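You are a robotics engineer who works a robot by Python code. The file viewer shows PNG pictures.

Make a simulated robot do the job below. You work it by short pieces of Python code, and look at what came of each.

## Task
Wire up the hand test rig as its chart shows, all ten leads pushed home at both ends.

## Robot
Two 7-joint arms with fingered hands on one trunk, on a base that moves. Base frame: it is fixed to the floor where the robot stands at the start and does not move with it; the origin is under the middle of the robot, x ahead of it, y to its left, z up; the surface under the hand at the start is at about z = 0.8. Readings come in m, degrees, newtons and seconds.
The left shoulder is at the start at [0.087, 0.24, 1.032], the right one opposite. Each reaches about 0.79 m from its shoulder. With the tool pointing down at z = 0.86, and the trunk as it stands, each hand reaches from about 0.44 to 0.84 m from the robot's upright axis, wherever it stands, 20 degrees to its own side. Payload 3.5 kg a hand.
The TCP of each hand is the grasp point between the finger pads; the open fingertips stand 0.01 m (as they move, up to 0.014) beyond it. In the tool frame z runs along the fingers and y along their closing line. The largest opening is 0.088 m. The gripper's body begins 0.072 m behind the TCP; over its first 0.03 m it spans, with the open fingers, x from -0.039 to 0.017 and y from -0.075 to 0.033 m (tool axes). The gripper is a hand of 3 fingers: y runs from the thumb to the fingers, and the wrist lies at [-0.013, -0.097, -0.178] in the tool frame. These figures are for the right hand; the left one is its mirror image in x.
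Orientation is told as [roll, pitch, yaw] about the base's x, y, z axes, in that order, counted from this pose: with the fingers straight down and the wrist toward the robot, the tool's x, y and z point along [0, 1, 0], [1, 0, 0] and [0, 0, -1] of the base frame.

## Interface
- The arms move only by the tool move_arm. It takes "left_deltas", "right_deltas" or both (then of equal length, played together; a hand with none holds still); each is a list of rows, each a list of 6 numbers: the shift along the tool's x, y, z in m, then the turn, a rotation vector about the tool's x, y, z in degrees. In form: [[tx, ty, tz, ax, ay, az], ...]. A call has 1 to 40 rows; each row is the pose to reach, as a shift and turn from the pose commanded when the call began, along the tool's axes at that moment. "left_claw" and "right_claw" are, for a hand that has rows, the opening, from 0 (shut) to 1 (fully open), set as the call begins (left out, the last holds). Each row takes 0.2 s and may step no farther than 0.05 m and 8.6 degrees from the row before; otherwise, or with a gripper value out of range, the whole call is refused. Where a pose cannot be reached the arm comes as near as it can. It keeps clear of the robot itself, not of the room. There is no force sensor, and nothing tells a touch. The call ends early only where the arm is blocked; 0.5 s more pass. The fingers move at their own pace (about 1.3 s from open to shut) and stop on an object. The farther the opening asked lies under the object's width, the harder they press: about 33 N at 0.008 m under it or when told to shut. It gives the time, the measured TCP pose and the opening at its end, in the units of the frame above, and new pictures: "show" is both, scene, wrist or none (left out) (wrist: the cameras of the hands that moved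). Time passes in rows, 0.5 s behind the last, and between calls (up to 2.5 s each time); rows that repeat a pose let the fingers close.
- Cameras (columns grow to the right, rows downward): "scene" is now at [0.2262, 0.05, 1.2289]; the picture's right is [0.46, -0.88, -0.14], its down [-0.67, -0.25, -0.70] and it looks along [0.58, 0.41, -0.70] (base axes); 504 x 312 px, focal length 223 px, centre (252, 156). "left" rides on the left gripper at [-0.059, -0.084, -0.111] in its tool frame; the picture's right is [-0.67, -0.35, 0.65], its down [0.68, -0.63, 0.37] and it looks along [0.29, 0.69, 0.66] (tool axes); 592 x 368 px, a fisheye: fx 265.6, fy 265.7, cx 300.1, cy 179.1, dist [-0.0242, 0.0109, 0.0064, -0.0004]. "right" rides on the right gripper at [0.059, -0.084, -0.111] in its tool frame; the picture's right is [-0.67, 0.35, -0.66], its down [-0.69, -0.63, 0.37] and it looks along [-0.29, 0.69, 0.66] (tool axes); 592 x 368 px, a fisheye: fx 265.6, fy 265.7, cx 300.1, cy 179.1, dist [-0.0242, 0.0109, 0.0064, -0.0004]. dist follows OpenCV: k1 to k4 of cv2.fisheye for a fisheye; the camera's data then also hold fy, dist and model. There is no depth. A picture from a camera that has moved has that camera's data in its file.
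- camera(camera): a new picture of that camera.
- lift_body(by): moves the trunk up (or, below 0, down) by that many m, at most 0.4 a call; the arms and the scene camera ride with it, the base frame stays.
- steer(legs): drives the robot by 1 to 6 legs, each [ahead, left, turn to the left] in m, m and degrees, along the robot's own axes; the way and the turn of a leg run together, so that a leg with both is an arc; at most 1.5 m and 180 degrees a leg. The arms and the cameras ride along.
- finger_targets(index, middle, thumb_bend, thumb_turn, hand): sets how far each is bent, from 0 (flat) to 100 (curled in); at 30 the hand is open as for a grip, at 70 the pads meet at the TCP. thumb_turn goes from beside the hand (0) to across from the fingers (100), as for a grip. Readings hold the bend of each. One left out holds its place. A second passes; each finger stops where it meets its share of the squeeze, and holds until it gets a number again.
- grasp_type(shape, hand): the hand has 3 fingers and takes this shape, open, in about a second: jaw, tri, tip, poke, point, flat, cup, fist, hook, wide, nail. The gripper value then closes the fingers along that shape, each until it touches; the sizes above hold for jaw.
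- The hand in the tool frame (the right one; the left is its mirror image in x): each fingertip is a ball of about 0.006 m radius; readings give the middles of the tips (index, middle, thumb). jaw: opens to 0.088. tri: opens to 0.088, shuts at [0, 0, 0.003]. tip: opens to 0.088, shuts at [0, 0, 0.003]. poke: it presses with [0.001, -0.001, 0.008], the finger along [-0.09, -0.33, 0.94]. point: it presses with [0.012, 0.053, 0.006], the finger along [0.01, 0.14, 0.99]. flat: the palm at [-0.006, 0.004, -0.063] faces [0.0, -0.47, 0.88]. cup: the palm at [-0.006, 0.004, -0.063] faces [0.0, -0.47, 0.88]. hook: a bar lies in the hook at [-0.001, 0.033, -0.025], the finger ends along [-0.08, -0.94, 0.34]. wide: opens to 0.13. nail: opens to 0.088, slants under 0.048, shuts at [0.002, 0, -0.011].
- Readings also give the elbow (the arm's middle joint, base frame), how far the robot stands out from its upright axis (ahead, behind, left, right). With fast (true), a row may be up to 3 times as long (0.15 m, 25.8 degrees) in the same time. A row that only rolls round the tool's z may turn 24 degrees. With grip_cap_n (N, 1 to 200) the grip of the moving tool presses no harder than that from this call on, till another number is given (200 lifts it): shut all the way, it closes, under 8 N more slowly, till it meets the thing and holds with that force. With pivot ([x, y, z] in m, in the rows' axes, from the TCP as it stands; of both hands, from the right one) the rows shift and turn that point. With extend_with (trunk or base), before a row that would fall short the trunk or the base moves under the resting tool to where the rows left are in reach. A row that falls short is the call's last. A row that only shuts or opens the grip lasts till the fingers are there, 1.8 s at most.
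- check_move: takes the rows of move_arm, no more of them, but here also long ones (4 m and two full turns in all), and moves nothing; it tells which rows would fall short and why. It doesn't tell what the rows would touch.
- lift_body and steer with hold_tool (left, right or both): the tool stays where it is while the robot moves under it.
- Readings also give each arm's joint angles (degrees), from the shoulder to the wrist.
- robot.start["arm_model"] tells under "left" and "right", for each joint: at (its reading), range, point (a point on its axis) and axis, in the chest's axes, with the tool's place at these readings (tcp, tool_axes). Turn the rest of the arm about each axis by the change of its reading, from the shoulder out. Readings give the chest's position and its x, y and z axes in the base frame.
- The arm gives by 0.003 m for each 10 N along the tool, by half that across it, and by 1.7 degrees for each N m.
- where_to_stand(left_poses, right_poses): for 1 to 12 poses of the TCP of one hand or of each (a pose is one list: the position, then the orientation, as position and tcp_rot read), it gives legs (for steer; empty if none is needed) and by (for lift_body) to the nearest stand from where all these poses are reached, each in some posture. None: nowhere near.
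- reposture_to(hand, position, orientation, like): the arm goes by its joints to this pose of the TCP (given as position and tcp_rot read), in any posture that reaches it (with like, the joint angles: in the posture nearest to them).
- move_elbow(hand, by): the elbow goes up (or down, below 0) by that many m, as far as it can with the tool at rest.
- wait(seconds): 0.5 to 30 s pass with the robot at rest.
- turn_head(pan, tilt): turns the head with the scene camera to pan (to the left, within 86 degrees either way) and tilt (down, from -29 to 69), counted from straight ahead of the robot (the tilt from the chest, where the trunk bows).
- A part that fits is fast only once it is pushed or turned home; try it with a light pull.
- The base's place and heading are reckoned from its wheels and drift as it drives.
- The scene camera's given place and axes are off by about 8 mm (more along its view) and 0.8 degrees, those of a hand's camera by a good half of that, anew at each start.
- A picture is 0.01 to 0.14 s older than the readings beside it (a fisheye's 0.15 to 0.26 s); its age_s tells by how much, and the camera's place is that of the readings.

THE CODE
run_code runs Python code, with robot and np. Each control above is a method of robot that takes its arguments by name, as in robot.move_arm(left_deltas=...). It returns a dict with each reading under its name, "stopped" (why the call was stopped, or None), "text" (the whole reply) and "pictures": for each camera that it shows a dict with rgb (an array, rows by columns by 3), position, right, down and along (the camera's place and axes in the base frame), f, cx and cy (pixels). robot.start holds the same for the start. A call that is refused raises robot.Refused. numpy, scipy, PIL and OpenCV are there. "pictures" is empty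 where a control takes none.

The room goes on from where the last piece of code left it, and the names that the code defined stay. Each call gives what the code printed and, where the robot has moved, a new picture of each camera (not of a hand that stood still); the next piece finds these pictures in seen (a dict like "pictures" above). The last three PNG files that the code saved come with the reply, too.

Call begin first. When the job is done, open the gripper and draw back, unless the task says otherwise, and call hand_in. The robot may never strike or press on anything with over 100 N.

Request:
begin()

```text
The code runs in /workdir/runs/start0.
time_s: 0.0
left_position: [0.3748, 0.4172, 1.0755]
left_tcp_rot: [0.0, 0.0, 0.0]
left_gripper_width: 0.0878
left_shape: jaw
left_bend: [30.0, 30.0, 30.0, 97.0]
left_fingertips: [[-0.0057, 0.0491, 0.0015], [0.009, 0.0502, 0.0027], [0.0006, -0.0491, 0.0008]]
left_joint angles: [-20.8, 91.6, 82.5, 119.1, 138.7, -116.8, 67.8]
left_elbow: [0.0825, 0.5397, 1.0762]
right_position: [0.4325, 0.0781, 1.0996]
right_tcp_rot: [0.0, 0.1, 0.1]
right_gripper_width: 0.0876
right_shape: jaw
right_bend: [30.0, 30.0, 30.0, 97.0]
right_fingertips: [[0.0053, 0.0495, 0.0018], [-0.0089, 0.0509, 0.0033], [-0.0001, -0.05, 0.0017]]
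right_joint angles: [151.8, 37.1, -84.1, 98.8, -113.6, 105.4, -119.5]
right_elbow: [0.3205, -0.2271, 1.2798]
trunk travel left (down, up): [-0.125, 0.33]
robot x, y, heading: [-0.006, -0.0001, 0.0]
stands out: [0.497, 0.238, 0.608, 0.297]
chest position: [0.0577, 0.0019, 1.0377]
chest axes: [[0.9587, -0.0005, -0.2844], [0.0, 1.0, -0.0018], [0.2844, 0.0018, 0.9587]]
head pan, tilt: [28.8, 30.7]
at 0 s; pictures: scene, right, left
```

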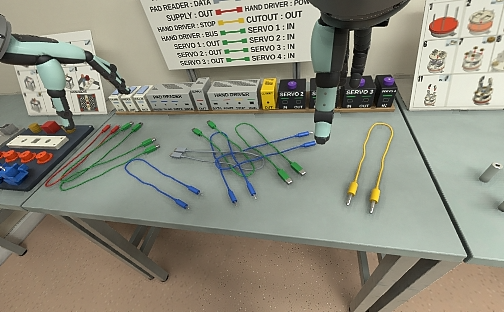

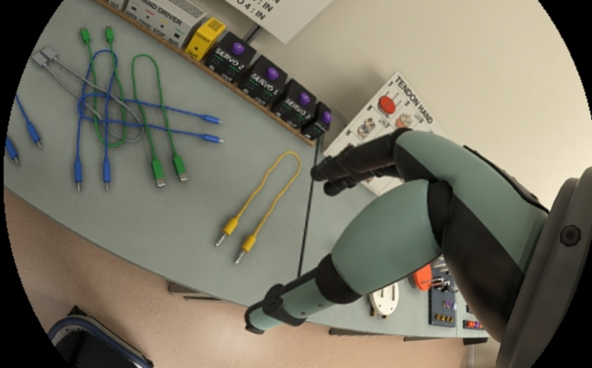

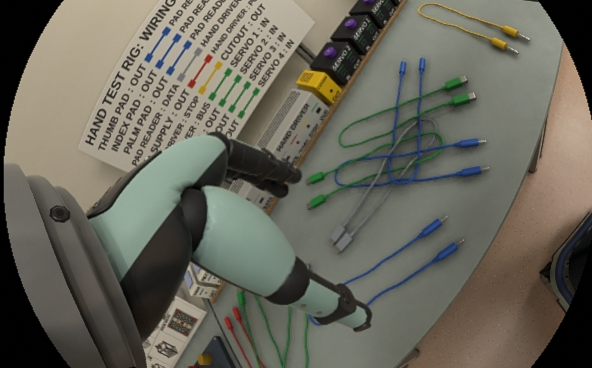

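```python
import json, time
print(robot.start.keys())
for k,v in robot.start.items():
    if k not in ('pictures',):
        print(k, v if k!='text' else '')
for k,p in robot.start['pictures'].items():
    print(k,{a:(b if a!='rgb' else b.shape) for a,b in p.items()})
print([m for m in dir(robot) if not m.startswith('_')])
```

```text
dict_keys(['stopped', 'text', 'time_s', 'left_position', 'left_tcp_rot', 'left_gripper_width', 'left_shape', 'left_bend', 'left_fingertips', 'left_joint angles', 'left_elbow', 'right_position', 'right_tcp_rot', 'right_gripper_width', 'right_shape', 'right_bend', 'right_fingertips', 'right_joint angles', 'right_elbow', 'trunk travel left (down, up)', 'robot x, y, heading', 'stands out', 'chest position', 'chest axes', 'head pan, tilt', 'pictures', 'arm_model'])
stopped None
text 
time_s 0.0
left_position [0.3748, 0.4172, 1.0755]
left_tcp_rot [0.0, 0.0, 0.0]
left_gripper_width 0.0878
left_shape jaw
left_bend [30.0, 30.0, 30.0, 97.0]
left_fingertips [[-0.0057, 0.0491, 0.0015], [0.009, 0.0502, 0.0027], [0.0006, -0.0491, 0.0008]]
left_joint angles [-20.8, 91.6, 82.5, 119.1, 138.7, -116.8, 67.8]
left_elbow [0.0825, 0.5397, 1.0762]
right_position [0.4325, 0.0781, 1.0996]
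right_tcp_rot [0.0, 0.1, 0.1]
right_gripper_width 0.0876
right_shape jaw
right_bend [30.0, 30.0, 30.0, 97.0]
right_fingertips [[0.0053, 0.0495, 0.0018], [-0.0089, 0.0509, 0.0033], [-0.0001, -0.05, 0.0017]]
right_joint angles [151.8, 37.1, -84.1, 98.8, -113.6, 105.4, -119.5]
right_elbow [0.3205, -0.2271, 1.2798]
trunk travel left (down, up) [-0.125, 0.33]
robot x, y, heading [-0.006, -0.0001, 0.0]
stands out [0.497, 0.238, 0.608, 0.297]
chest position [0.0577, 0.0019, 1.0377]
chest axes [[0.9587, -0.0005, -0.2844], [0.0, 1.0, -0.0018], [0.2844, 0.0018, 0.9587]]
head pan, tilt [28.8, 30.7]
arm_model {'left': {'at': [-20.78, 91.59, 82.47, 119.1, 138.7, -116.76, 67.8], 'range': [[-66.0, 170.0], [-23.0, 147.0], [-147.0, 147.0], [2.0, 144.0], [-164.0, 164.0], [-164.0, 164.0], [-172.0, 172.0]], 'point': [[0.0364, 0.1711, 0.0008], [0.0293, 0.2381, 0.0021], [0.0206, 0.3279, 0.0063], [0.0136, 0.5376, 0.0416], [0.0586, 0.5188, 0.1243], [0.1455, 0.4253, 0.2709], [0.1898, 0.4254, 0.2383]], 'axis': [[0.0014, -0.9548, -0.2972], [0.936, 0.1059, -0.3358], [0.096, -0.9943, -0.0459], [0.8835, 0.1064, -0.4562], [-0.4473, 0.4808, -0.7541], [-0.878, -0.3261, -0.3504], [-0.8055, -0.0018, 0.5926]], 'slides': [False, False, False, False, False, False, False], 'tcp': [0.2893, 0.4131, 0.1282], 'tool_axes': [[0.0001, 1.0, 0.0031], [0.958, -0.001, 0.2866], [0.2866, 0.003, -0.958]]}, 'right': {'at': [151.76, 37.08, -84.1, 98.83, -113.59, 105.42, -119.49], 'range': [[-66.0, 170.0], [-23.0, 147.0], [-147.0, 147.0], [2.0, 144.0], [-164.0, 164.0], [-164.0, 164.0], [-172.0, 172.0]], 'point': [[0.0366, -0.1749, 0.0002], [0.0459, -0.2313, 0.0359], [0.0859, -0.2386, 0.1166], [0.1811, -0.2271, 0.3065], [0.194, -0.1338, 0.3249], [0.194, 0.06, 0.3091], [0.2383, 0.0601, 0.2765]], 'axis': [[-0.0004, -0.9559, 0.2938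], [0.8825, -0.1386, -0.4495], [0.4422, -0.0815, 0.8932], [-0.8943, 0.0364, 0.446], [0.0002, 0.9967, -0.081], [-0.0452, 0.4285, -0.9024], [0.8049, 0.0026, -0.5933]], 'slides': [False, False, False, False, False, False, False], 'tcp': [0.3377, 0.0732, 0.1664], 'tool_axes': [[-0.0014, 1.0, 0.0026], [0.9583, 0.0006, 0.2858], [0.2858, 0.0029, -0.9583]]}}
scene {'position': array([0.2262, 0.05  , 1.2289]), 'right': array([ 0.4621, -0.8764, -0.1354]), 'down': array([-0.6734, -0.2474, -0.6966]), 'along': array([ 0.577 ,  0.4131, -0.7045]), 'f': 222.7, 'cx': 252.0, 'cy': 156.0, 'age_s': 0.017, 'rgb': (312, 504, 3)}
right {'position': array([0.3476, 0.1362, 1.2109]), 'right': array([ 0.3493, -0.6688,  0.6563]), 'down': array([-0.6296, -0.6863, -0.3642]), 'along': array([ 0.694 , -0.286 , -0.6607]), 'f': 265.6, 'cx': 300.1, 'cy': 179.1, 'fy': 265.7, 'dist': array([-0.0242,  0.0109,  0.0064, -0.0004]), 'model': 'fisheye', 'age_s': 0.199, 'rgb': (368, 592, 3)}
left {'position': array([0.2912, 0.358 , 1.1871]), 'right': array([-0.351 , -0.6696, -0.6545]), 'down': array([-0.6278,  0.6869, -0.3661]), 'along': array([ 0.6948,  0.2824, -0.6614]), 'f': 265.6, 'cx': 300.1, 'cy': 179.1, 'fy': 265.7, 'dist': array([-0.0242,  0.0109,  0.0064, -0.0004]), 'model': 'fisheye', 'age_s': 0.208, 'rgb': (368, 592, 3)}
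['Refused', 'start']
at 0 s; pictures: none, as the robot has not moved
```

```python
import cv2, os
from PIL import Image
from scipy.spatial.transform import Rotation as Rot
np.set_printoptions(precision=4, suppress=True, linewidth=160)
def save(img,name,scale=1,crop=None):
    a = img['rgb'] if isinstance(img,dict) else img
    if crop is not None:
        x0,y0,x1,y1=crop; a=a[y0:y1,x0:x1]
    if scale!=1: a=cv2.resize(a,None,fx=scale,fy=scale,interpolation=cv2.INTER_CUBIC)
    Image.fromarray(a).save(name)
r=robot.turn_head(pan=25,tilt=0)
p=r['pictures']['scene']
print({a:b for a,b in p.items() if a!='rgb'})
save(p,'a.png',3)
save(robot.start['pictures']['scene'],'b.png',3)
```

```text
{'position': array([0.2459, 0.0446, 1.2802]), 'right': array([ 0.4037, -0.9072, -0.1181]), 'down': array([-0.2842, -0.0017, -0.9588]), 'along': array([ 0.8696,  0.4206, -0.2585]), 'f': 222.7, 'cx': 252.0, 'cy': 156.0, 'age_s': 0.041}
at 1 s; pictures: scene, a.png, b.png
```

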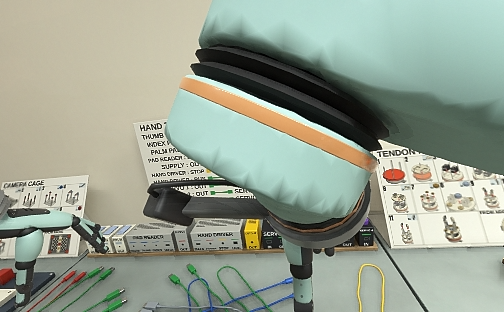

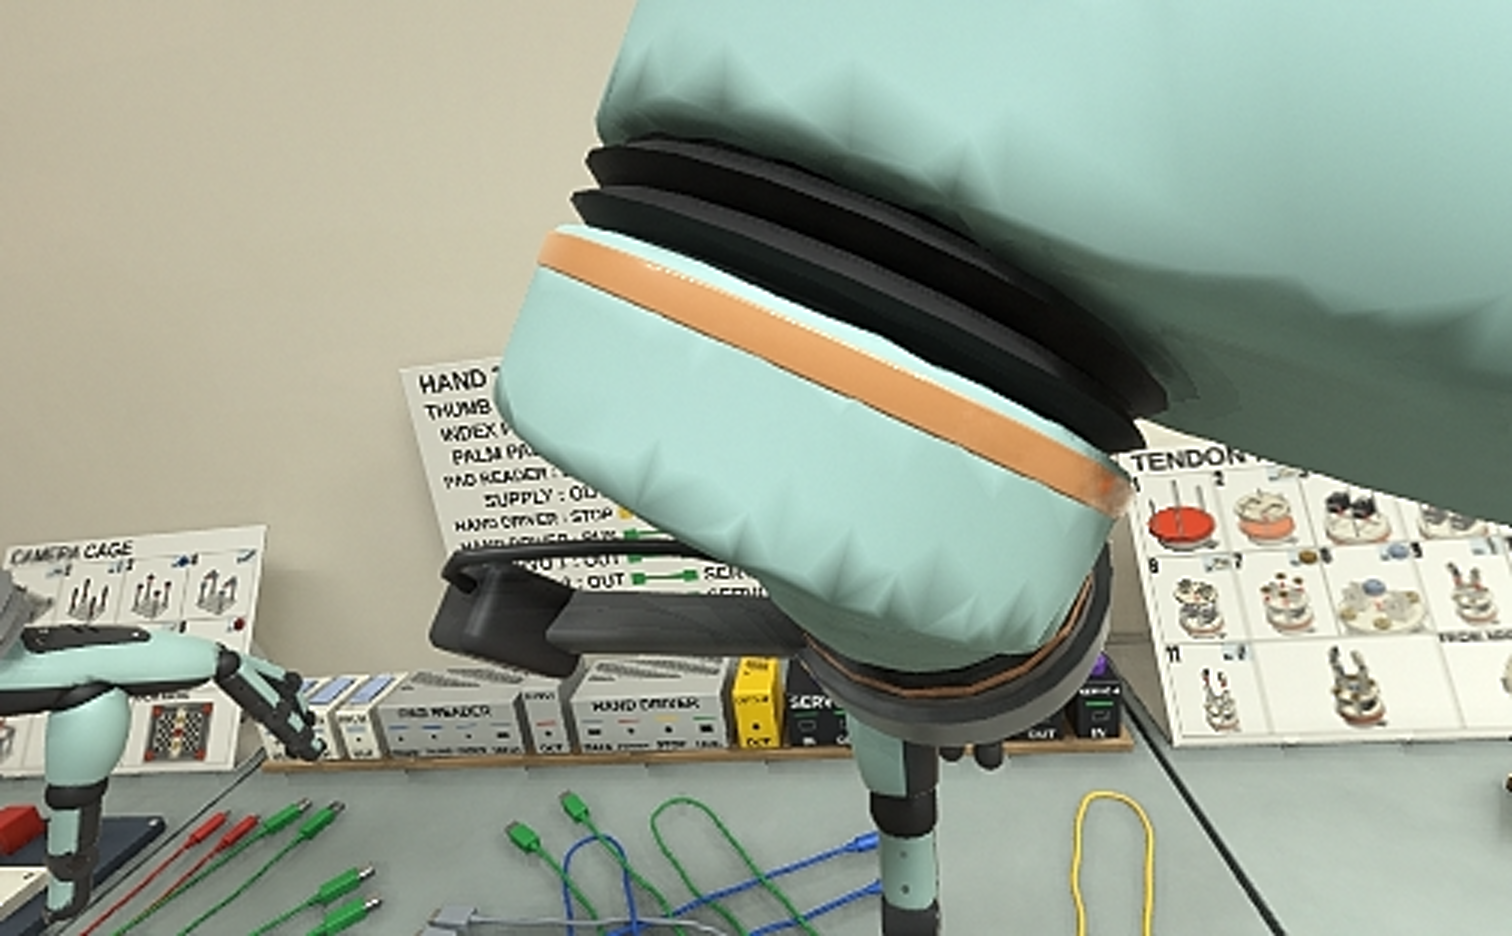

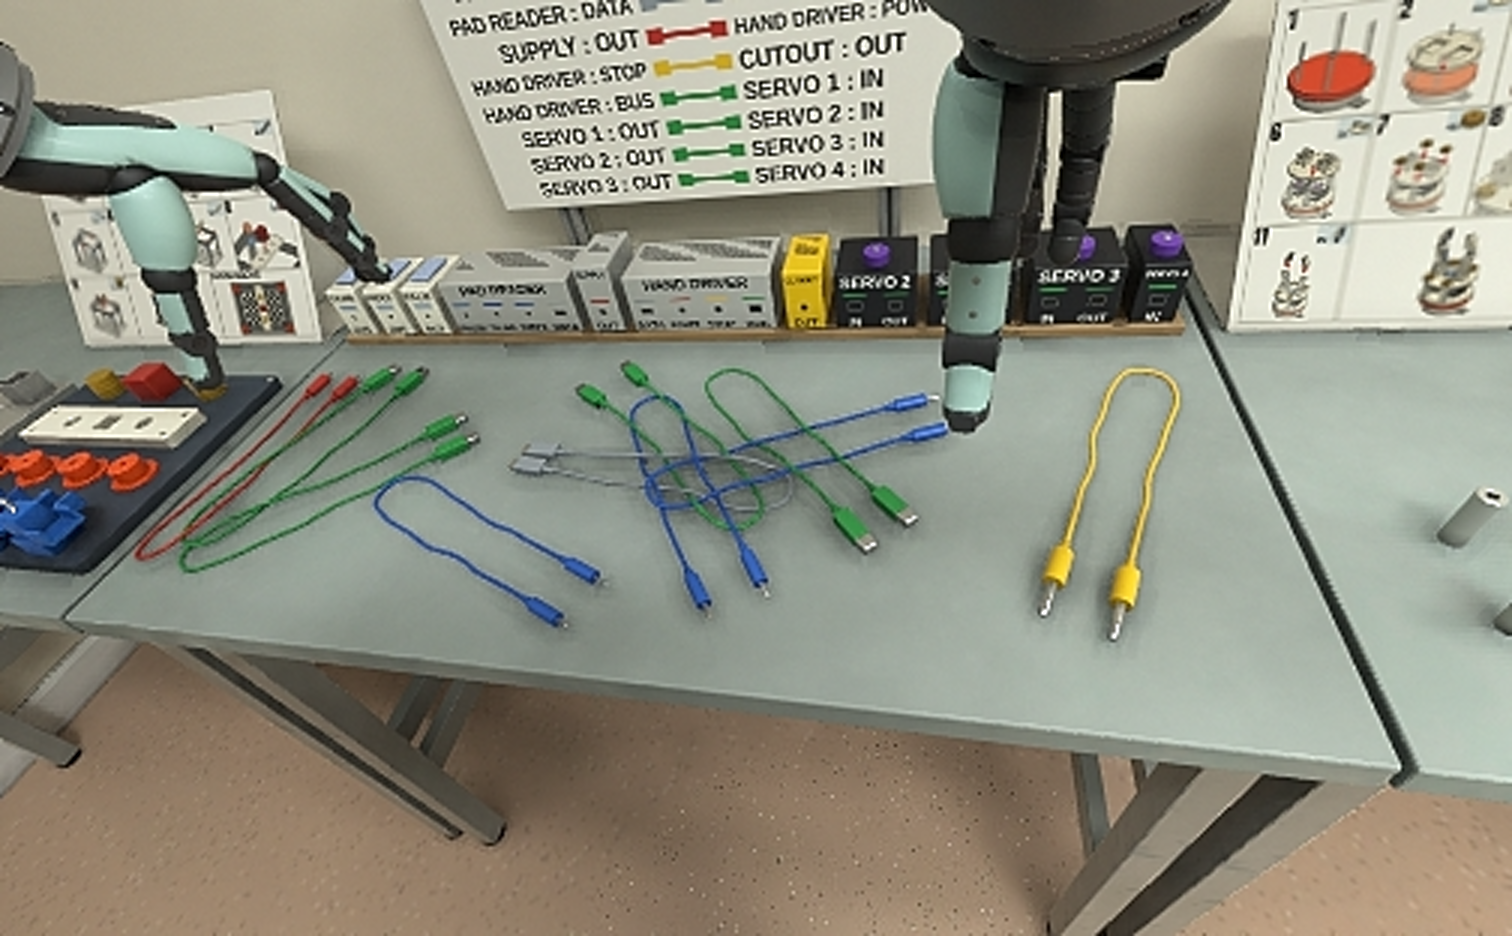

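```python
R0=np.array([[0,1,0],[1,0,0],[0,0,-1]],float).T
def rpy2R(rpy): return Rot.from_euler('xyz',rpy,degrees=True).as_matrix()@R0
def R2rpy(R): return Rot.from_matrix(R@R0.T).as_euler('xyz',degrees=True)
def camR(p): return np.stack([p['right'],p['down'],p['along']],1)
def ray_c(p,uv):
    uv=np.atleast_2d(np.array(uv,float))
    if p.get('model')=='fisheye':
        x=(uv[:,0]-p['cx'])/p['f']; y=(uv[:,1]-p['cy'])/p['fy']
        rd=np.hypot(x,y); th=rd.copy(); k=p['dist']
        for _ in range(10):
            t2=th*th
            f=th*(1+k[0]*t2+k[1]*t2**2+k[2]*t2**3+k[3]*t2**4)-rd
            df=1+3*k[0]*t2+5*k[1]*t2**2+7*k[2]*t2**3+9*k[3]*t2**4
            th-=f/df
        s=np.where(rd>1e-9,np.sin(th)/np.maximum(rd,1e-9),1)
        d=np.stack([x*s,y*s,np.cos(th)],1)
    else:
        d=np.stack([(uv[:,0]-p['cx'])/p['f'],(uv[:,1]-p['cy'])/p['f'],np.ones(len(uv))],1)
        d/=np.linalg.norm(d,axis=1,keepdims=True)
    return d
def ray(p,uv): return ray_c(p,uv)@camR(p).T
def proj_c(p,X):
    X=np.atleast_2d(X)
    if p.get('model')=='fisheye':
        r=np.hypot(X[:,0],X[:,1]); th=np.arctan2(r,X[:,2]); k=p['dist']; t2=th*th
        td=th*(1+k[0]*t2+k[1]*t2**2+k[2]*t2**3+k[3]*t2**4)
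        s=td/np.maximum(r,1e-12)
        return np.stack([p['cx']+p['f']*X[:,0]*s,p['cy']+p['fy']*X[:,1]*s],1)
    return np.stack([p['cx']+p['f']*X[:,0]/X[:,2],p['cy']+p['f']*X[:,1]/X[:,2]],1)
def proj(p,P): return proj_c(p,(np.atleast_2d(P)-p['position'])@camR(p))
def on_z(p,uv,z=0.8):
    d=ray(p,uv); t=(z-p['position'][2])/d[:,2]
    return p['position']+d*t[:,None]
S=robot.start['pictures']['scene']
for n,uv in dict(tabFL=(65,618),tabFR=(1400,770),boardL=(350,343),boardR=(1185,335),yel1=(1057,567),yel2=(1125,588),red=(318,385),loopred=(140,555),blue=(545,612)).items():
    print(n,on_z(S,np.array(uv)/3))
```

```text
tabFL [[0.1952 0.8021 0.8   ]]
tabFR [[ 0.494  -0.1527  0.8   ]]
boardL [[0.5943 0.9149 0.8   ]]
boardR [[ 0.8884 -0.016   0.8   ]]
yel1 [[0.5646 0.0409 0.8   ]]
yel2 [[ 0.5635 -0.0047  0.8   ]]
red [[0.5161 0.8754 0.8   ]]
loopred [[0.2667 0.8107 0.8   ]]
blue [[0.3772 0.3863 0.8   ]]
at 1 s; pictures: none, as the robot has not moved
```

```python
ST={}
def upd(r):
    global ST
    ST={**ST,**{k:v for k,v in r.items() if k not in('pictures','text')}}
    return r
upd(robot.start); upd(r)
def meas(h):
    return np.array(ST[h+'_position'],float), rpy2R(ST[h+'_tcp_rot'])
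CMD={h:meas(h) for h in('left','right')}
def resync(*hs):
    for h in (hs or ('left','right')): CMD[h]=meas(h)
def interp(p0,Ra,p1,Rb,step=0.04,astep=7.5,nmin=1):
    rv=Rot.from_matrix(Ra.T@Rb).as_rotvec()
    n=max(nmin,int(np.ceil(np.linalg.norm(p1-p0)/step-1e-9)),int(np.ceil(np.degrees(np.linalg.norm(rv))/astep-1e-9)))
    return [(p0+(p1-p0)*i/n, Ra@Rot.from_rotvec(rv*i/n).as_matrix()) for i in range(1,n+1)]
def rows_of(h,poses):
    p0,Ra=CMD[h]
    return [list(map(float,np.r_[Ra.T@(p-p0),np.degrees(Rot.from_matrix(Ra.T@R).as_rotvec())])) for p,R in poses]
def path(h,wps,step=0.04,astep=7.5):
    p,R=CMD[h]; out=[]
    for w in wps:
        p1=p if w[0] is None else np.array(w[0],float); R1=R if w[1] is None else w[1]
        out+=interp(p,R,p1,R1,w[2] if len(w)>2 else step,astep); p,R=p1,R1
    return out
def play(h,poses,claw=None,show='none',verbose=True,**kw):
    r=None
    for i in range(0,len(poses),40):
        ch=poses[i:i+40]
        a={h+'_deltas':rows_of(h,ch)}
        if claw is not None and i==0: a[h+'_claw']=float(claw)
        r=upd(robot.move_arm(show=show if i+40>=len(poses) else 'none',**a,**kw))
        pm,Rm=meas(h)
        e=np.linalg.norm(pm-ch[-1][0]); ea=np.degrees(Rot.from_matrix(Rm.T@ch[-1][1]).magnitude())
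        if r['stopped'] or e>0.01 or ea>3:
            print('!!',h,'stopped:',r['stopped'],'err',round(e,4),round(ea,1)); print(r['text'][:600])
            resync(h); return r
        CMD[h]=ch[-1]
    if verbose: print(h,'at',pm,ST[h+'_tcp_rot'],'err mm',np.round((pm-CMD[h][0])*1000,1),round(ea,2),'w',ST[h+'_gripper_width'])
    return r
def go(h,p=None,R=None,claw=None,step=0.04,astep=7.5,**kw):
    return play(h,path(h,[(p,R)],step,astep),claw=claw,**kw)
def chk(h,wps):
    r=robot.check_move(**{h+'_deltas':rows_of(h,[(np.array(p,float),R) for p,R in wps])})
    return r['text']
print(chk('right',[([0.40,-0.25,1.08],rpy2R([0,0,0]))]))
```

```text
every row is in reach
right fingertips at the last pose, as now bent (base frame): [[0.447, -0.247, 1.078], [0.448, -0.261, 1.077], [0.348, -0.252, 1.079]]
at 1 s; pictures: scene
```

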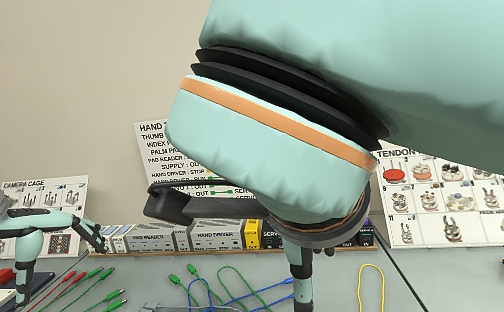

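```python
go('right',[0.40,-0.25,1.08],rpy2R([0,0,0]))
r=upd(robot.turn_head(pan=25,tilt=10))
p=r['pictures']['scene']
save(p,'a.png',4,crop=(80,40,420,260))
print(r['text'])
```

```text
right at [ 0.4026 -0.2526  1.0763] [0.0, 0.2, 0.1] err mm [ 2.6 -2.6 -3.7] 0.22 w 0.0877
time_s: 4.8
left_position: [0.3743, 0.4168, 1.0758]
left_tcp_rot: [-0.1, 0.1, 0.0]
left_gripper_width: 0.0878
left_shape: jaw
left_bend: [30.0, 30.0, 30.0, 97.0]
left_fingertips: [[-0.0057, 0.0491, 0.0015], [0.009, 0.0502, 0.0027], [0.0006, -0.0491, 0.0008]]
left_joint angles: [-20.8, 91.5, 82.4, 118.9, 138.7, -116.8, 67.6]
left_elbow: [0.0826, 0.5417, 1.073]
right_position: [0.4022, -0.2529, 1.0766]
right_tcp_rot: [0.0, -0.1, 0.0]
right_gripper_width: 0.0877
right_shape: jaw
right_bend: [30.0, 30.0, 30.0, 97.0]
right_fingertips: [[0.0053, 0.0495, 0.0018], [-0.0089, 0.0509, 0.0033], [-0.0001, -0.05, 0.0017]]
right_joint angles: [145.5, 105.1, -84.7, 135.9, -111.8, 104.5, -150.6]
right_elbow: [0.164, -0.5072, 1.1724]
trunk travel left (down, up): [-0.125, 0.33]
robot x, y, heading: [-0.006, -0.0001, 0.0]
stands out: [0.465, 0.238, 0.607, 0.573]
chest position: [0.0569, -0.0001, 1.0382]
chest axes: [[0.9589, -0.0001, -0.2839], [0.0, 1.0, -0.0005], [0.2839, 0.0004, 0.9589]]
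head pan, tilt: [24.9, 10.0]
at 5 s; pictures: scene, right, a.png
```

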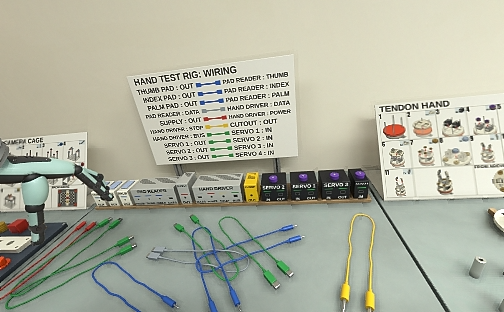

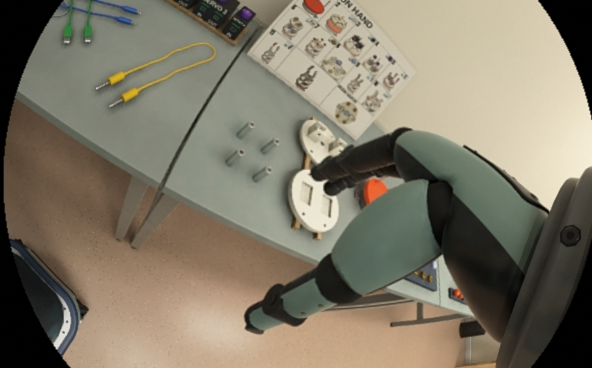

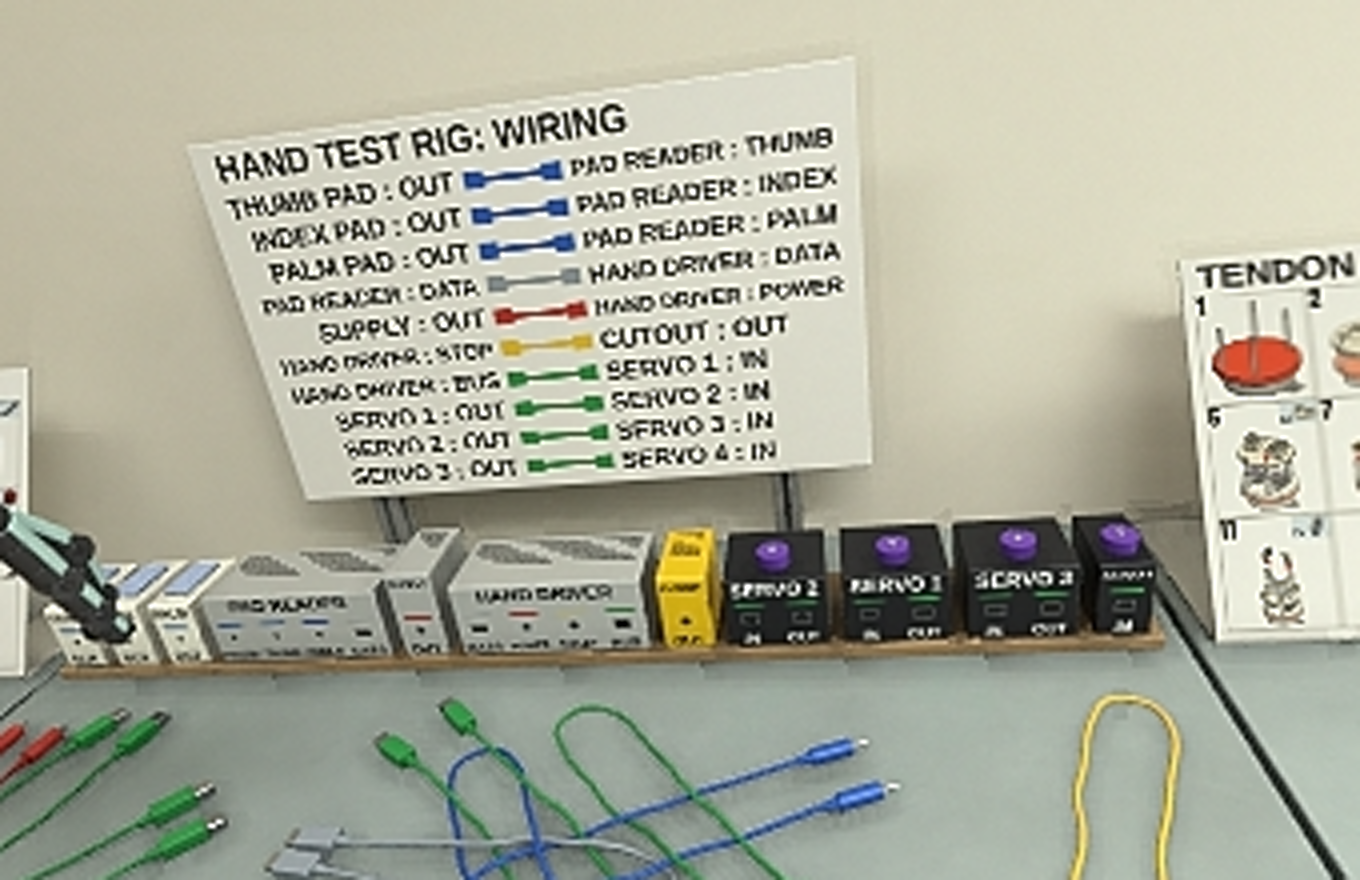

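```python
ims=[]
for pan,tilt in [(15,65),(70,45),(-50,45)]:
    r=upd(robot.turn_head(pan=pan,tilt=tilt)); ims.append(r['pictures']['scene'])
save(np.vstack([i['rgb'] for i in ims]),'a.png',2)
```

```text
at 11 s; pictures: scene, a.png
```

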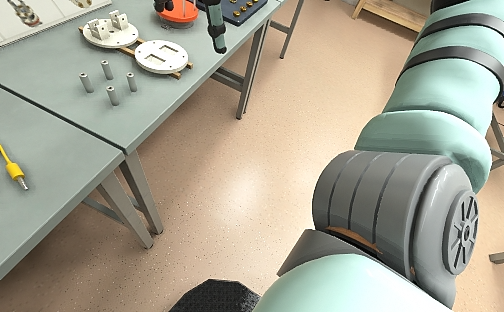

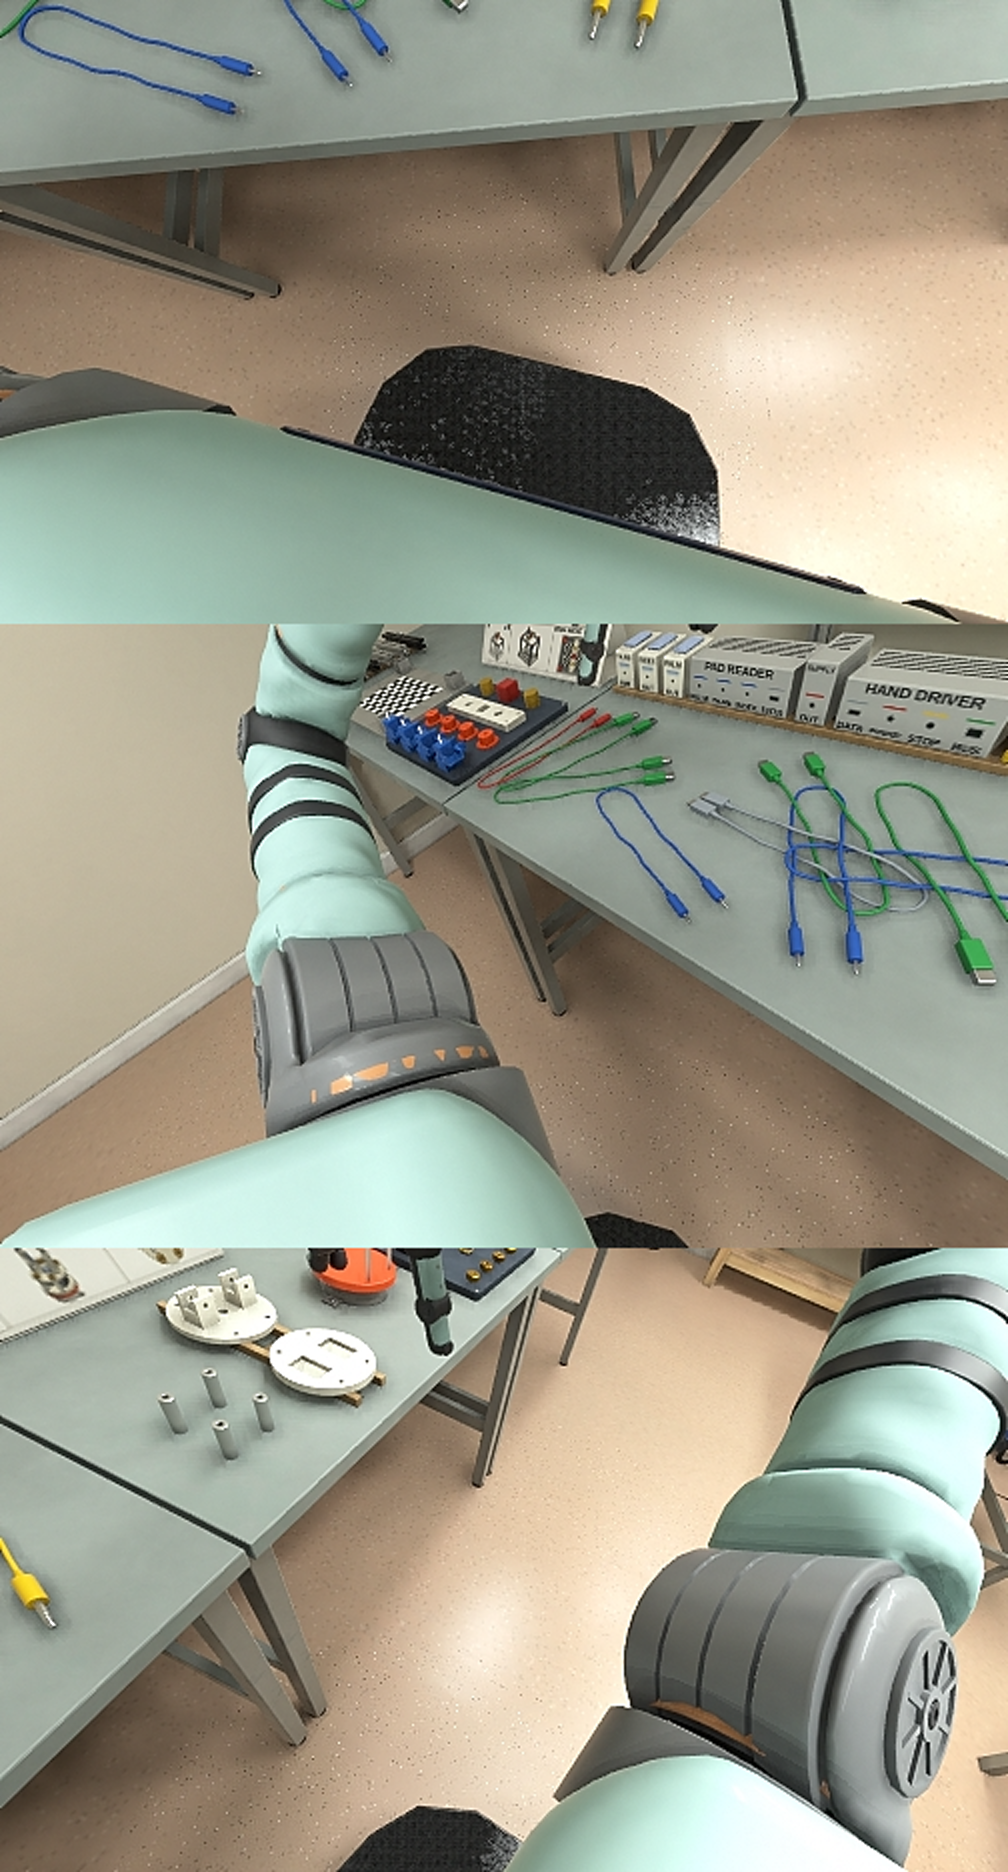

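```python
AM=robot.start['arm_model']
def chestT(st=None):
    st=st or ST
    return np.array(st['chest position'],float), np.array(st['chest axes'],float).T
def rod(a,t):
    K=np.array([[0,-a[2],a[1]],[a[2],0,-a[0]],[-a[1],a[0],0]])
    return np.eye(3)+np.sin(t)*K+(1-np.cos(t))*K@K
MOD={}
for h in AM:
    m=AM[h]; ax=np.array(m['axis']); ax/=np.linalg.norm(ax,axis=1,keepdims=True)
    U,_,Vt=np.linalg.svd(np.array(m['tool_axes']).T)
    MOD[h]=dict(q0=np.array(m['at']),ax=ax,pt=np.array(m['point']),tcp=np.array(m['tcp']),Rt=U@Vt,rng=np.array(m['range']))
def fk(h,q,full=False):
    m=MOD[h]; R=np.eye(3); t=np.zeros(3); A=[];P=[]
    for i in range(7):
        A.append(R@m['ax'][i]); P.append(R@m['pt'][i]+t)
        Ri=rod(m['ax'][i],np.radians(q[i]-m['q0'][i])); ti=m['pt'][i]-Ri@m['pt'][i]
        t=R@ti+t; R=R@Ri
    p=R@m['tcp']+t; Rt=R@m['Rt']
    return (p,Rt,np.array(A),np.array(P)) if full else (p,Rt)
for h in AM:
    p,R,A,P=fk(h,ST[h+'_joint angles'],True); c,C=chestT()
    print(h,c+C@p,R2rpy(C@R),ST[h+'_position'],ST[h+'_tcp_rot'])
    print((P@C.T+c))
    print('in tool',(P-p)@R, A@R)
```

```text
left [0.3708 0.4142 1.0786] [ 0.0859 -0.0916 -0.0109] [0.3743, 0.4168, 1.0759] [-0.1, 0.1, 0.0]
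[[0.092  0.1709 1.0286]
 [0.0856 0.2379 1.0318]
 [0.0783 0.3277 1.0382]
 [0.0815 0.5375 1.0736]
 [0.1482 0.5192 1.1402]
 [0.2736 0.4266 1.2563]
 [0.3068 0.4267 1.2125]]
in tool [[-0.2435 -0.2788  0.0492]
 [-0.1765 -0.2852  0.046 ]
 [-0.0866 -0.2925  0.0398]
 [ 0.1232 -0.2893  0.0047]
 [ 0.105  -0.2225 -0.0618]
 [ 0.0126 -0.0969 -0.1779]
 [ 0.0126 -0.0638 -0.134 ]] [[-0.9554 -0.0833  0.2834]
 [ 0.105   0.801   0.5894]
 [-0.9944  0.0801  0.0683]
 [ 0.1051  0.7154  0.6907]
 [ 0.475  -0.6463  0.5972]
 [-0.3301 -0.9404  0.0824]
 [-0.     -0.6019 -0.7986]]
right [ 0.3975 -0.2556  1.0788] [ 0.3429 -0.3542 -0.0433] [0.4022, -0.253, 1.0766] [0.0, -0.1, 0.0]
[[ 0.0921 -0.1751  1.0281]
 [ 0.1126 -0.2318  1.0581]
 [ 0.1227 -0.3173  1.0856]
 [ 0.1662 -0.5084  1.1685]
 [ 0.2202 -0.4407  1.2099]
 [ 0.2994 -0.2692  1.256 ]
 [ 0.3328 -0.2691  1.2123]]
in tool [[ 0.08   -0.3058  0.0493]
 [ 0.0235 -0.285   0.0191]
 [-0.0618 -0.2747 -0.0088]
 [-0.2523 -0.2305 -0.0926]
 [-0.1844 -0.1763 -0.1333]
 [-0.0126 -0.0969 -0.1779]
 [-0.0127 -0.0638 -0.134 ]] [[-0.954   0.0855 -0.2874]
 [-0.1704  0.6345  0.754 ]
 [-0.9443  0.1135 -0.3088]
 [ 0.1436 -0.7024 -0.6972]
 [ 0.8834  0.4086 -0.2296]
 [ 0.7544 -0.0385  0.6553]
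 [-0.0001  0.6018  0.7986]]
at 11 s; pictures: none, as the robot has not moved
```

```python
def rotvec(R): return Rot.from_matrix(R).as_rotvec()
def ik(h,p,R,q0,chest=None,iters=60,margin=3,center=0.0):
    c,C=chest or chestT(); pl=C.T@(np.array(p)-c); Rl=C.T@R
    q=np.array(q0,float); lo=MOD[h]['rng'][:,0]+margin; hi=MOD[h]['rng'][:,1]-margin
    for it in range(iters):
        pp,RR,A,P=fk(h,q,True)
        e=np.r_[pl-pp,0.2*rotvec(Rl@RR.T)]
        if np.linalg.norm(e)<2e-4 and (center==0 or it>25): break
        J=np.vstack([np.cross(A,pp-P).T,0.2*A.T])
        w=np.ones(7)
        for _ in range(3):
            Jw=J*w; Ji=Jw.T@np.linalg.inv(Jw@Jw.T+1e-4*np.eye(6))
            dq=Ji@e
            if center and it<=20:
                g=-((q-(lo+hi)/2)/((hi-lo)/2))**3*center
                dq=dq+(np.eye(7)-Ji@Jw)@(g*w)
            dq=np.degrees(dq)*w
            bad=((q<=lo+1e-6)&(dq<0))|((q>=hi-1e-6)&(dq>0))
            if not bad.any(): break
            w[bad]=0
        m=np.abs(dq).max()
        if m>20: dq*=20/m
        q=np.clip(q+dq,lo,hi)
    pp,RR,A,P=fk(h,q,True)
    err=np.linalg.norm(np.r_[pl-pp,0.2*rotvec(Rl@RR.T)])
    return q,err,c+C@P[3]
rng=np.random.default_rng(0)
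def ik_all(h,p,R,n=30,chest=None):
    out=[]
    for i in range(n):
        lo,hi=MOD[h]['rng'].T
        q,e,el=ik(h,p,R,lo+(hi-lo)*rng.random(7),chest,center=0.3)
        if e<1e-3 and not any(np.abs(q-o[0]).max()<30 for o in out): out.append((q,el))
    return out
t=time.time()
for q,el in ik_all('right',[0.38,-0.35,1.05],rpy2R([0,0,90])): print(q.round(0),el)
print(time.time()-t)
print(chk('right',[([0.38,-0.35,1.05],rpy2R([0,0,90]))]))
```

```text
[ 159.   19.  119.  108.  -74. -140. -111.] [ 0.301  -0.1817  1.29  ]
[ 18. 102.  28. 103. -77. 118.  85.] [ 0.1494 -0.5312  1.1004]
[153.  16. 114. 108. -10. 153. -54.] [ 0.3234 -0.1707  1.2665]
[  33.  139.  -20.  104. -157.  -97.  -62.] [ 0.106  -0.4485  1.2486]
[ 63. 119. -30. 106. -60. 105.  77.] [ 0.1199 -0.5115  1.1647]
[103. 115. -66. 108. -67. 109.  81.] [ 0.1287 -0.5215  1.1424]
0.8671000003814697
right hand would fall short: row 1 (row 1: joint 7 at its end (1 is at the shoulder); short by 0.085 m and 71.0 degrees; another posture of the arm reaches the last pose; with extend_with the robot looks for a place from which the rows are in reach)
right fingertips at the last pose, as now bent (base frame): [[0.373, -0.303, 1.048], [0.387, -0.302, 1.047], [0.378, -0.402, 1.049]]
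at 11 s; pictures: scene
```

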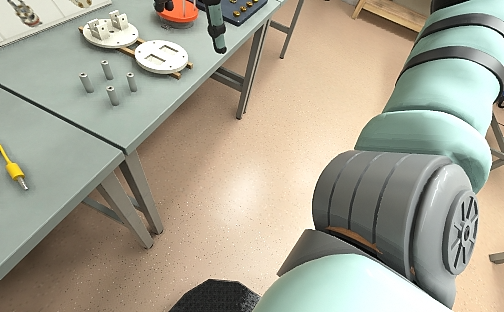

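```python
for yaw in range(-150,181,30):
    print('yaw',yaw)
    for q,el in ik_all('right',[0.50,-0.15,0.85],rpy2R([0,0,yaw]),n=14): print('    ',q.round(0),el.round(2))
```

```text
yaw -150
     [ 121.   42. -110.   81.  -93.  124.  -21.] [ 0.4  -0.29  1.14]
yaw -120
     [ 127.   39. -116.   90. -100.  119.  -39.] [ 0.4  -0.27  1.16]
yaw -90
     [ 131.   41. -116.  102. -111.  111.  -51.] [ 0.39 -0.28  1.18]
yaw -60
     [ 111.   51.  -91.  115.  124. -132. -165.] [ 0.39 -0.35  1.1 ]
     [ 128.   48. -111.  115. -130.  108.  -65.] [ 0.38 -0.31  1.17]
yaw -30
     [ 137.   52. -124.  126. -133.   82.  -71.] [ 0.36 -0.33  1.21]
     [  79.   52.  -55.  126.  161.  154. -140.] [ 0.37 -0.39  0.98]
     [ 47. -20.   1. 124.  69. 151. 130.] [ 0.24 -0.11  0.79]
yaw 0
     [  48.  -20.   10.  129.   35. -151.   49.] [ 0.25 -0.11  0.79]
     [ 48. -20.  10. 129.  90. 152. 104.] [ 0.25 -0.11  0.79]
     [100.  70. -82. 131.  80. -91. 118.] [ 0.34 -0.44  1.08]
yaw 30
     [ 59.  60. -33. 127.  86. -96.  67.] [ 0.3  -0.45  0.94]
     [ 103.   78.  -88.  129. -134.   58. -138.] [ 0.31 -0.46  1.1 ]
     [ 90.  77. -73. 128.  80. -66.  71.] [ 0.31 -0.47  1.07]
yaw 60
     [142. -20. 142. 118.  79. 110.  16.] [ 0.31 -0.02  1.13]
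     [-50. 144.  58. 110. -66.  27. 156.] [ 0.29 -0.42  1.16]
     [ 54.  54. -22. 118. 104. -96.  26.] [ 0.3  -0.44  0.91]
     [-52. 144.  59. 110. 127. -28.  -9.] [ 0.29 -0.43  1.16]
     [ 85.  78. -68. 119. 105. -55.  16.] [ 0.3  -0.48  1.06]
yaw 90
     [ 71.  66. -46. 106. 129. -81. -16.] [ 0.32 -0.46  0.99]
     [107.  74. -96. 107. -64.  53. 112.] [ 0.32 -0.45  1.11]
     [ 77.  69. -55. 106. -91.  75. 118.] [ 0.32 -0.46  1.02]
yaw 120
     [ 80.  60. -54.  94. -93. 101.  78.] [ 0.35 -0.42  1.  ]
     [100.  66. -84.  94. -70.  83.  75.] [ 0.35 -0.42  1.08]
     [136. -11. 142.  93.  36. 130. -33.] [ 0.35 -0.06  1.13]
     [102.  66. -88.  94. 159. -81. -59.] [ 0.35 -0.42  1.09]
     [  80.   60.  -54.   94.  149. -101.  -40.] [ 0.35 -0.42  1.  ]
yaw 150
     [110.  56. -97.  84. -70. 102.  38.] [ 0.38 -0.37  1.1 ]
     [134. -13. 140.  83.  18. 138. -58.] [ 0.35 -0.05  1.11]
     [ 134.   44. -140.   83. -161.  -88. -109.] [ 0.38 -0.29  1.19]
yaw 180
     [133. -18. 138.  78.   7. 136. -78.] [ 0.34 -0.03  1.1 ]
     [ 136.   34. -144.   78. -161. -101. -126.] [ 0.38 -0.24  1.19]
     [105.  49. -86.  79. -99. 130.   6.] [ 0.4  -0.34  1.07]
at 11 s; pictures: none, as the robot has not moved
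```

```python
def repost(h,p,R,like=None):
    a=dict(hand=h,position=list(map(float,p)),orientation=list(map(float,R2rpy(R))))
    if like is not None: a['like']=list(map(float,like))
    r=upd(robot.reposture_to(**a)); 
    pm,Rm=meas(h)
    if r['stopped'] or np.linalg.norm(pm-p)>0.01: print('!!',r['text']); resync(h)
    else: CMD[h]=(np.array(p,float),R)
    print(h,pm,ST[h+'_tcp_rot'],ST[h+'_joint angles'],ST[h+'_elbow'])
    return r
repost('right',[0.36,-0.35,1.03],rpy2R([0,0,110]),like=[63,110,-30,100,-65,110,65])
r=robot.camera(camera='right'); save(r['pictures']['right'],'a.png',2)
```

```text
right [ 0.361  -0.3485  1.0286] [0.0, -0.2, 110.2] [65.2, 115.7, -33.5, 107.8, -66.0, 117.9, 56.0] [0.1323, -0.5137, 1.154]
at 14 s; pictures: scene, right, a.png
```

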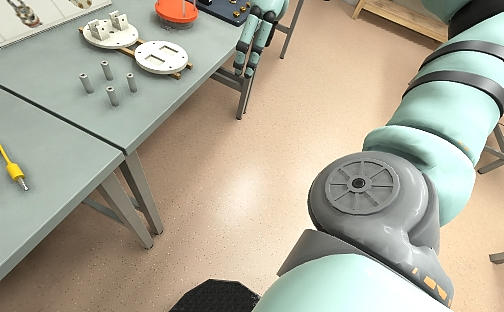

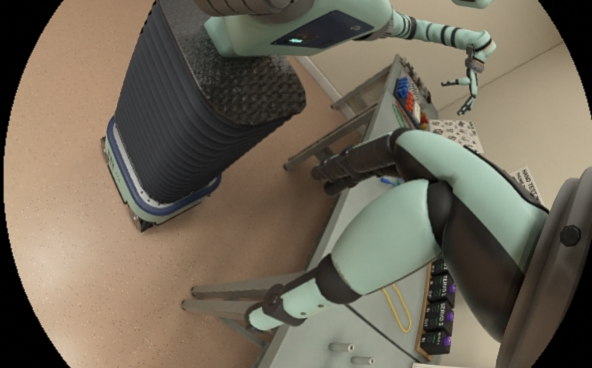

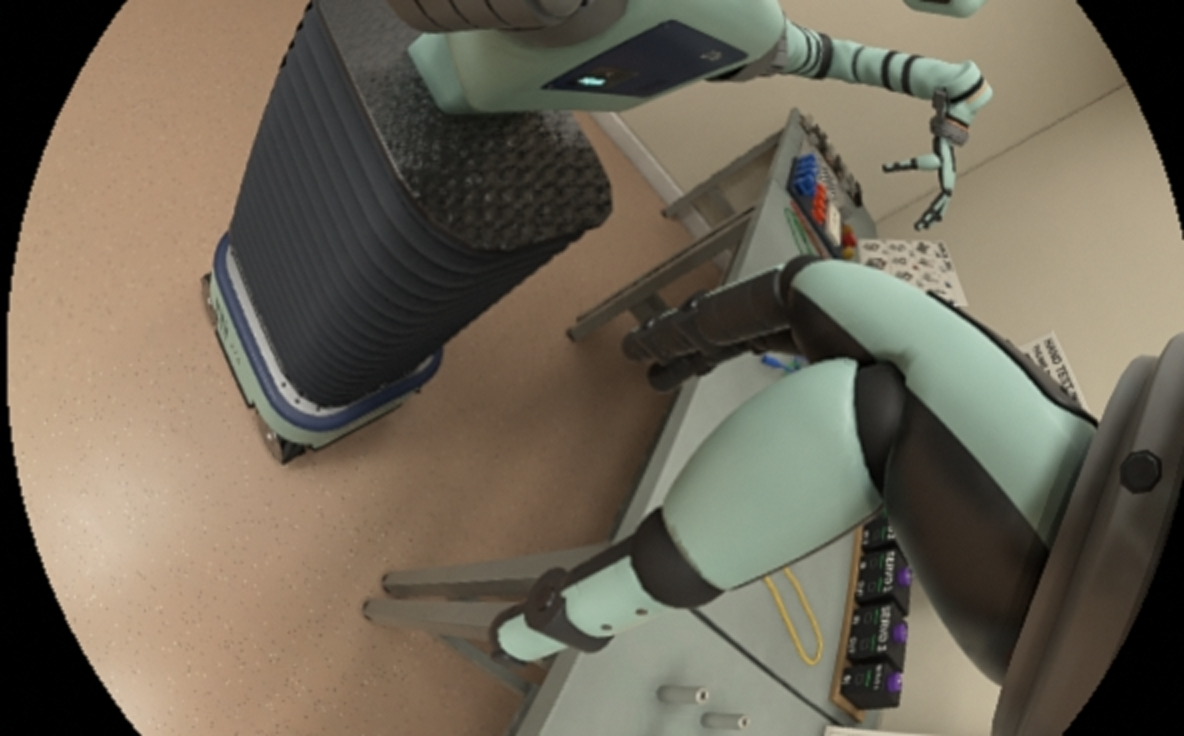

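```python
def tri(obs):
    A=np.zeros((3,3));b=np.zeros(3)
    for p,uv in obs:
        d=ray(p,uv)[0]; M=np.eye(3)-np.outer(d,d); A+=M; b+=M@p['position']
    X=np.linalg.solve(A,b)
    return X,[ (proj(p,X)[0]-np.array(uv)).round(1) for p,uv in obs]
pr=r['pictures']['right']
for a,b in [((645,387),(510,252)),((690,415),(445,235)),((470,347),(603,222)),((425,350),(612,195))]:
    print(tri([(ims[0],np.array(a)/2),(pr,np.array(b)/2)]))
for uv in [(285,460),(440,365)]: print(on_z(pr,np.array(uv)/2,0.05),on_z(pr,np.array(uv)/2,0.2))
```

```text
(array([ 0.2113, -0.0743,  0.7816]), [array([-0.1, -1.6]), array([-0.9, -1. ])])
(array([ 0.1845, -0.1249,  0.7707]), [array([1.4, 6.5]), array([3.8, 4.4])])
(array([0.2089, 0.0849, 0.7886]), [array([-0. , -2.6]), array([-1.3, -1.4])])
(array([0.1886, 0.1183, 0.8019]), [array([0.2, 1.8]), array([0.9, 0.9])])
[[ 0.2151 -0.1845  0.05  ]] [[ 0.2317 -0.2208  0.2   ]]
[[0.1862 0.2734 0.05  ]] [[0.2068 0.1741 0.2   ]]
at 14 s; pictures: none, as the robot has not moved
```

```python
upd(robot.turn_head(pan=0,tilt=35))
r=upd(robot.steer(legs=[[0,0,17.4],[0.05,0.207,0],[0.09,0,0]]))
resync()
print(r['text'])
p=r['pictures']['scene']; save(p,'a.png',3)
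print({a:b for a,b in p.items() if a!='rgb'})
```

```text
time_s: 19.4
left_position: [0.3058, 0.7472, 1.0762]
left_tcp_rot: [0.0, 0.0, 17.3]
left_gripper_width: 0.0878
left_shape: jaw
left_bend: [30.0, 30.0, 30.0, 97.0]
left_fingertips: [[-0.0057, 0.0491, 0.0015], [0.009, 0.0502, 0.0027], [0.0006, -0.0491, 0.0008]]
left_joint angles: [-20.6, 91.4, 82.2, 119.0, 138.6, -116.8, 67.6]
left_elbow: [-0.008, 0.7802, 1.0737]
right_position: [0.5192, 0.0106, 1.0306]
right_tcp_rot: [-0.1, -0.1, 127.4]
right_gripper_width: 0.0878
right_shape: jaw
right_bend: [30.0, 30.0, 30.0, 97.0]
right_fingertips: [[0.0053, 0.0495, 0.0018], [-0.0089, 0.0509, 0.0033], [-0.0001, -0.05, 0.0017]]
right_joint angles: [65.2, 116.0, -33.7, 107.9, -65.8, 117.8, 55.7]
right_elbow: [0.3498, -0.2124, 1.1553]
trunk travel left (down, up): [-0.126, 0.329]
robot x, y, heading: [0.0727, 0.2417, 17.3]
stands out: [0.459, 0.264, 0.607, 0.585]
chest position: [0.1257, 0.2564, 1.0401]
chest axes: [[0.9164, 0.2836, -0.2824], [-0.2957, 0.9553, -0.0001], [0.2697, 0.0836, 0.9593]]
head pan, tilt: [0.0, 35.1]
{'position': array([0.293 , 0.3076, 1.2202]), 'right': array([ 0.2955, -0.9553,  0.0002]), 'down': array([-0.7475, -0.2313, -0.6226]), 'along': array([ 0.5948,  0.1839, -0.7825]), 'f': 222.7, 'cx': 252.0, 'cy': 156.0, 'age_s': 0.018}
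at 19 s; pictures: scene, right, left, a.png
```

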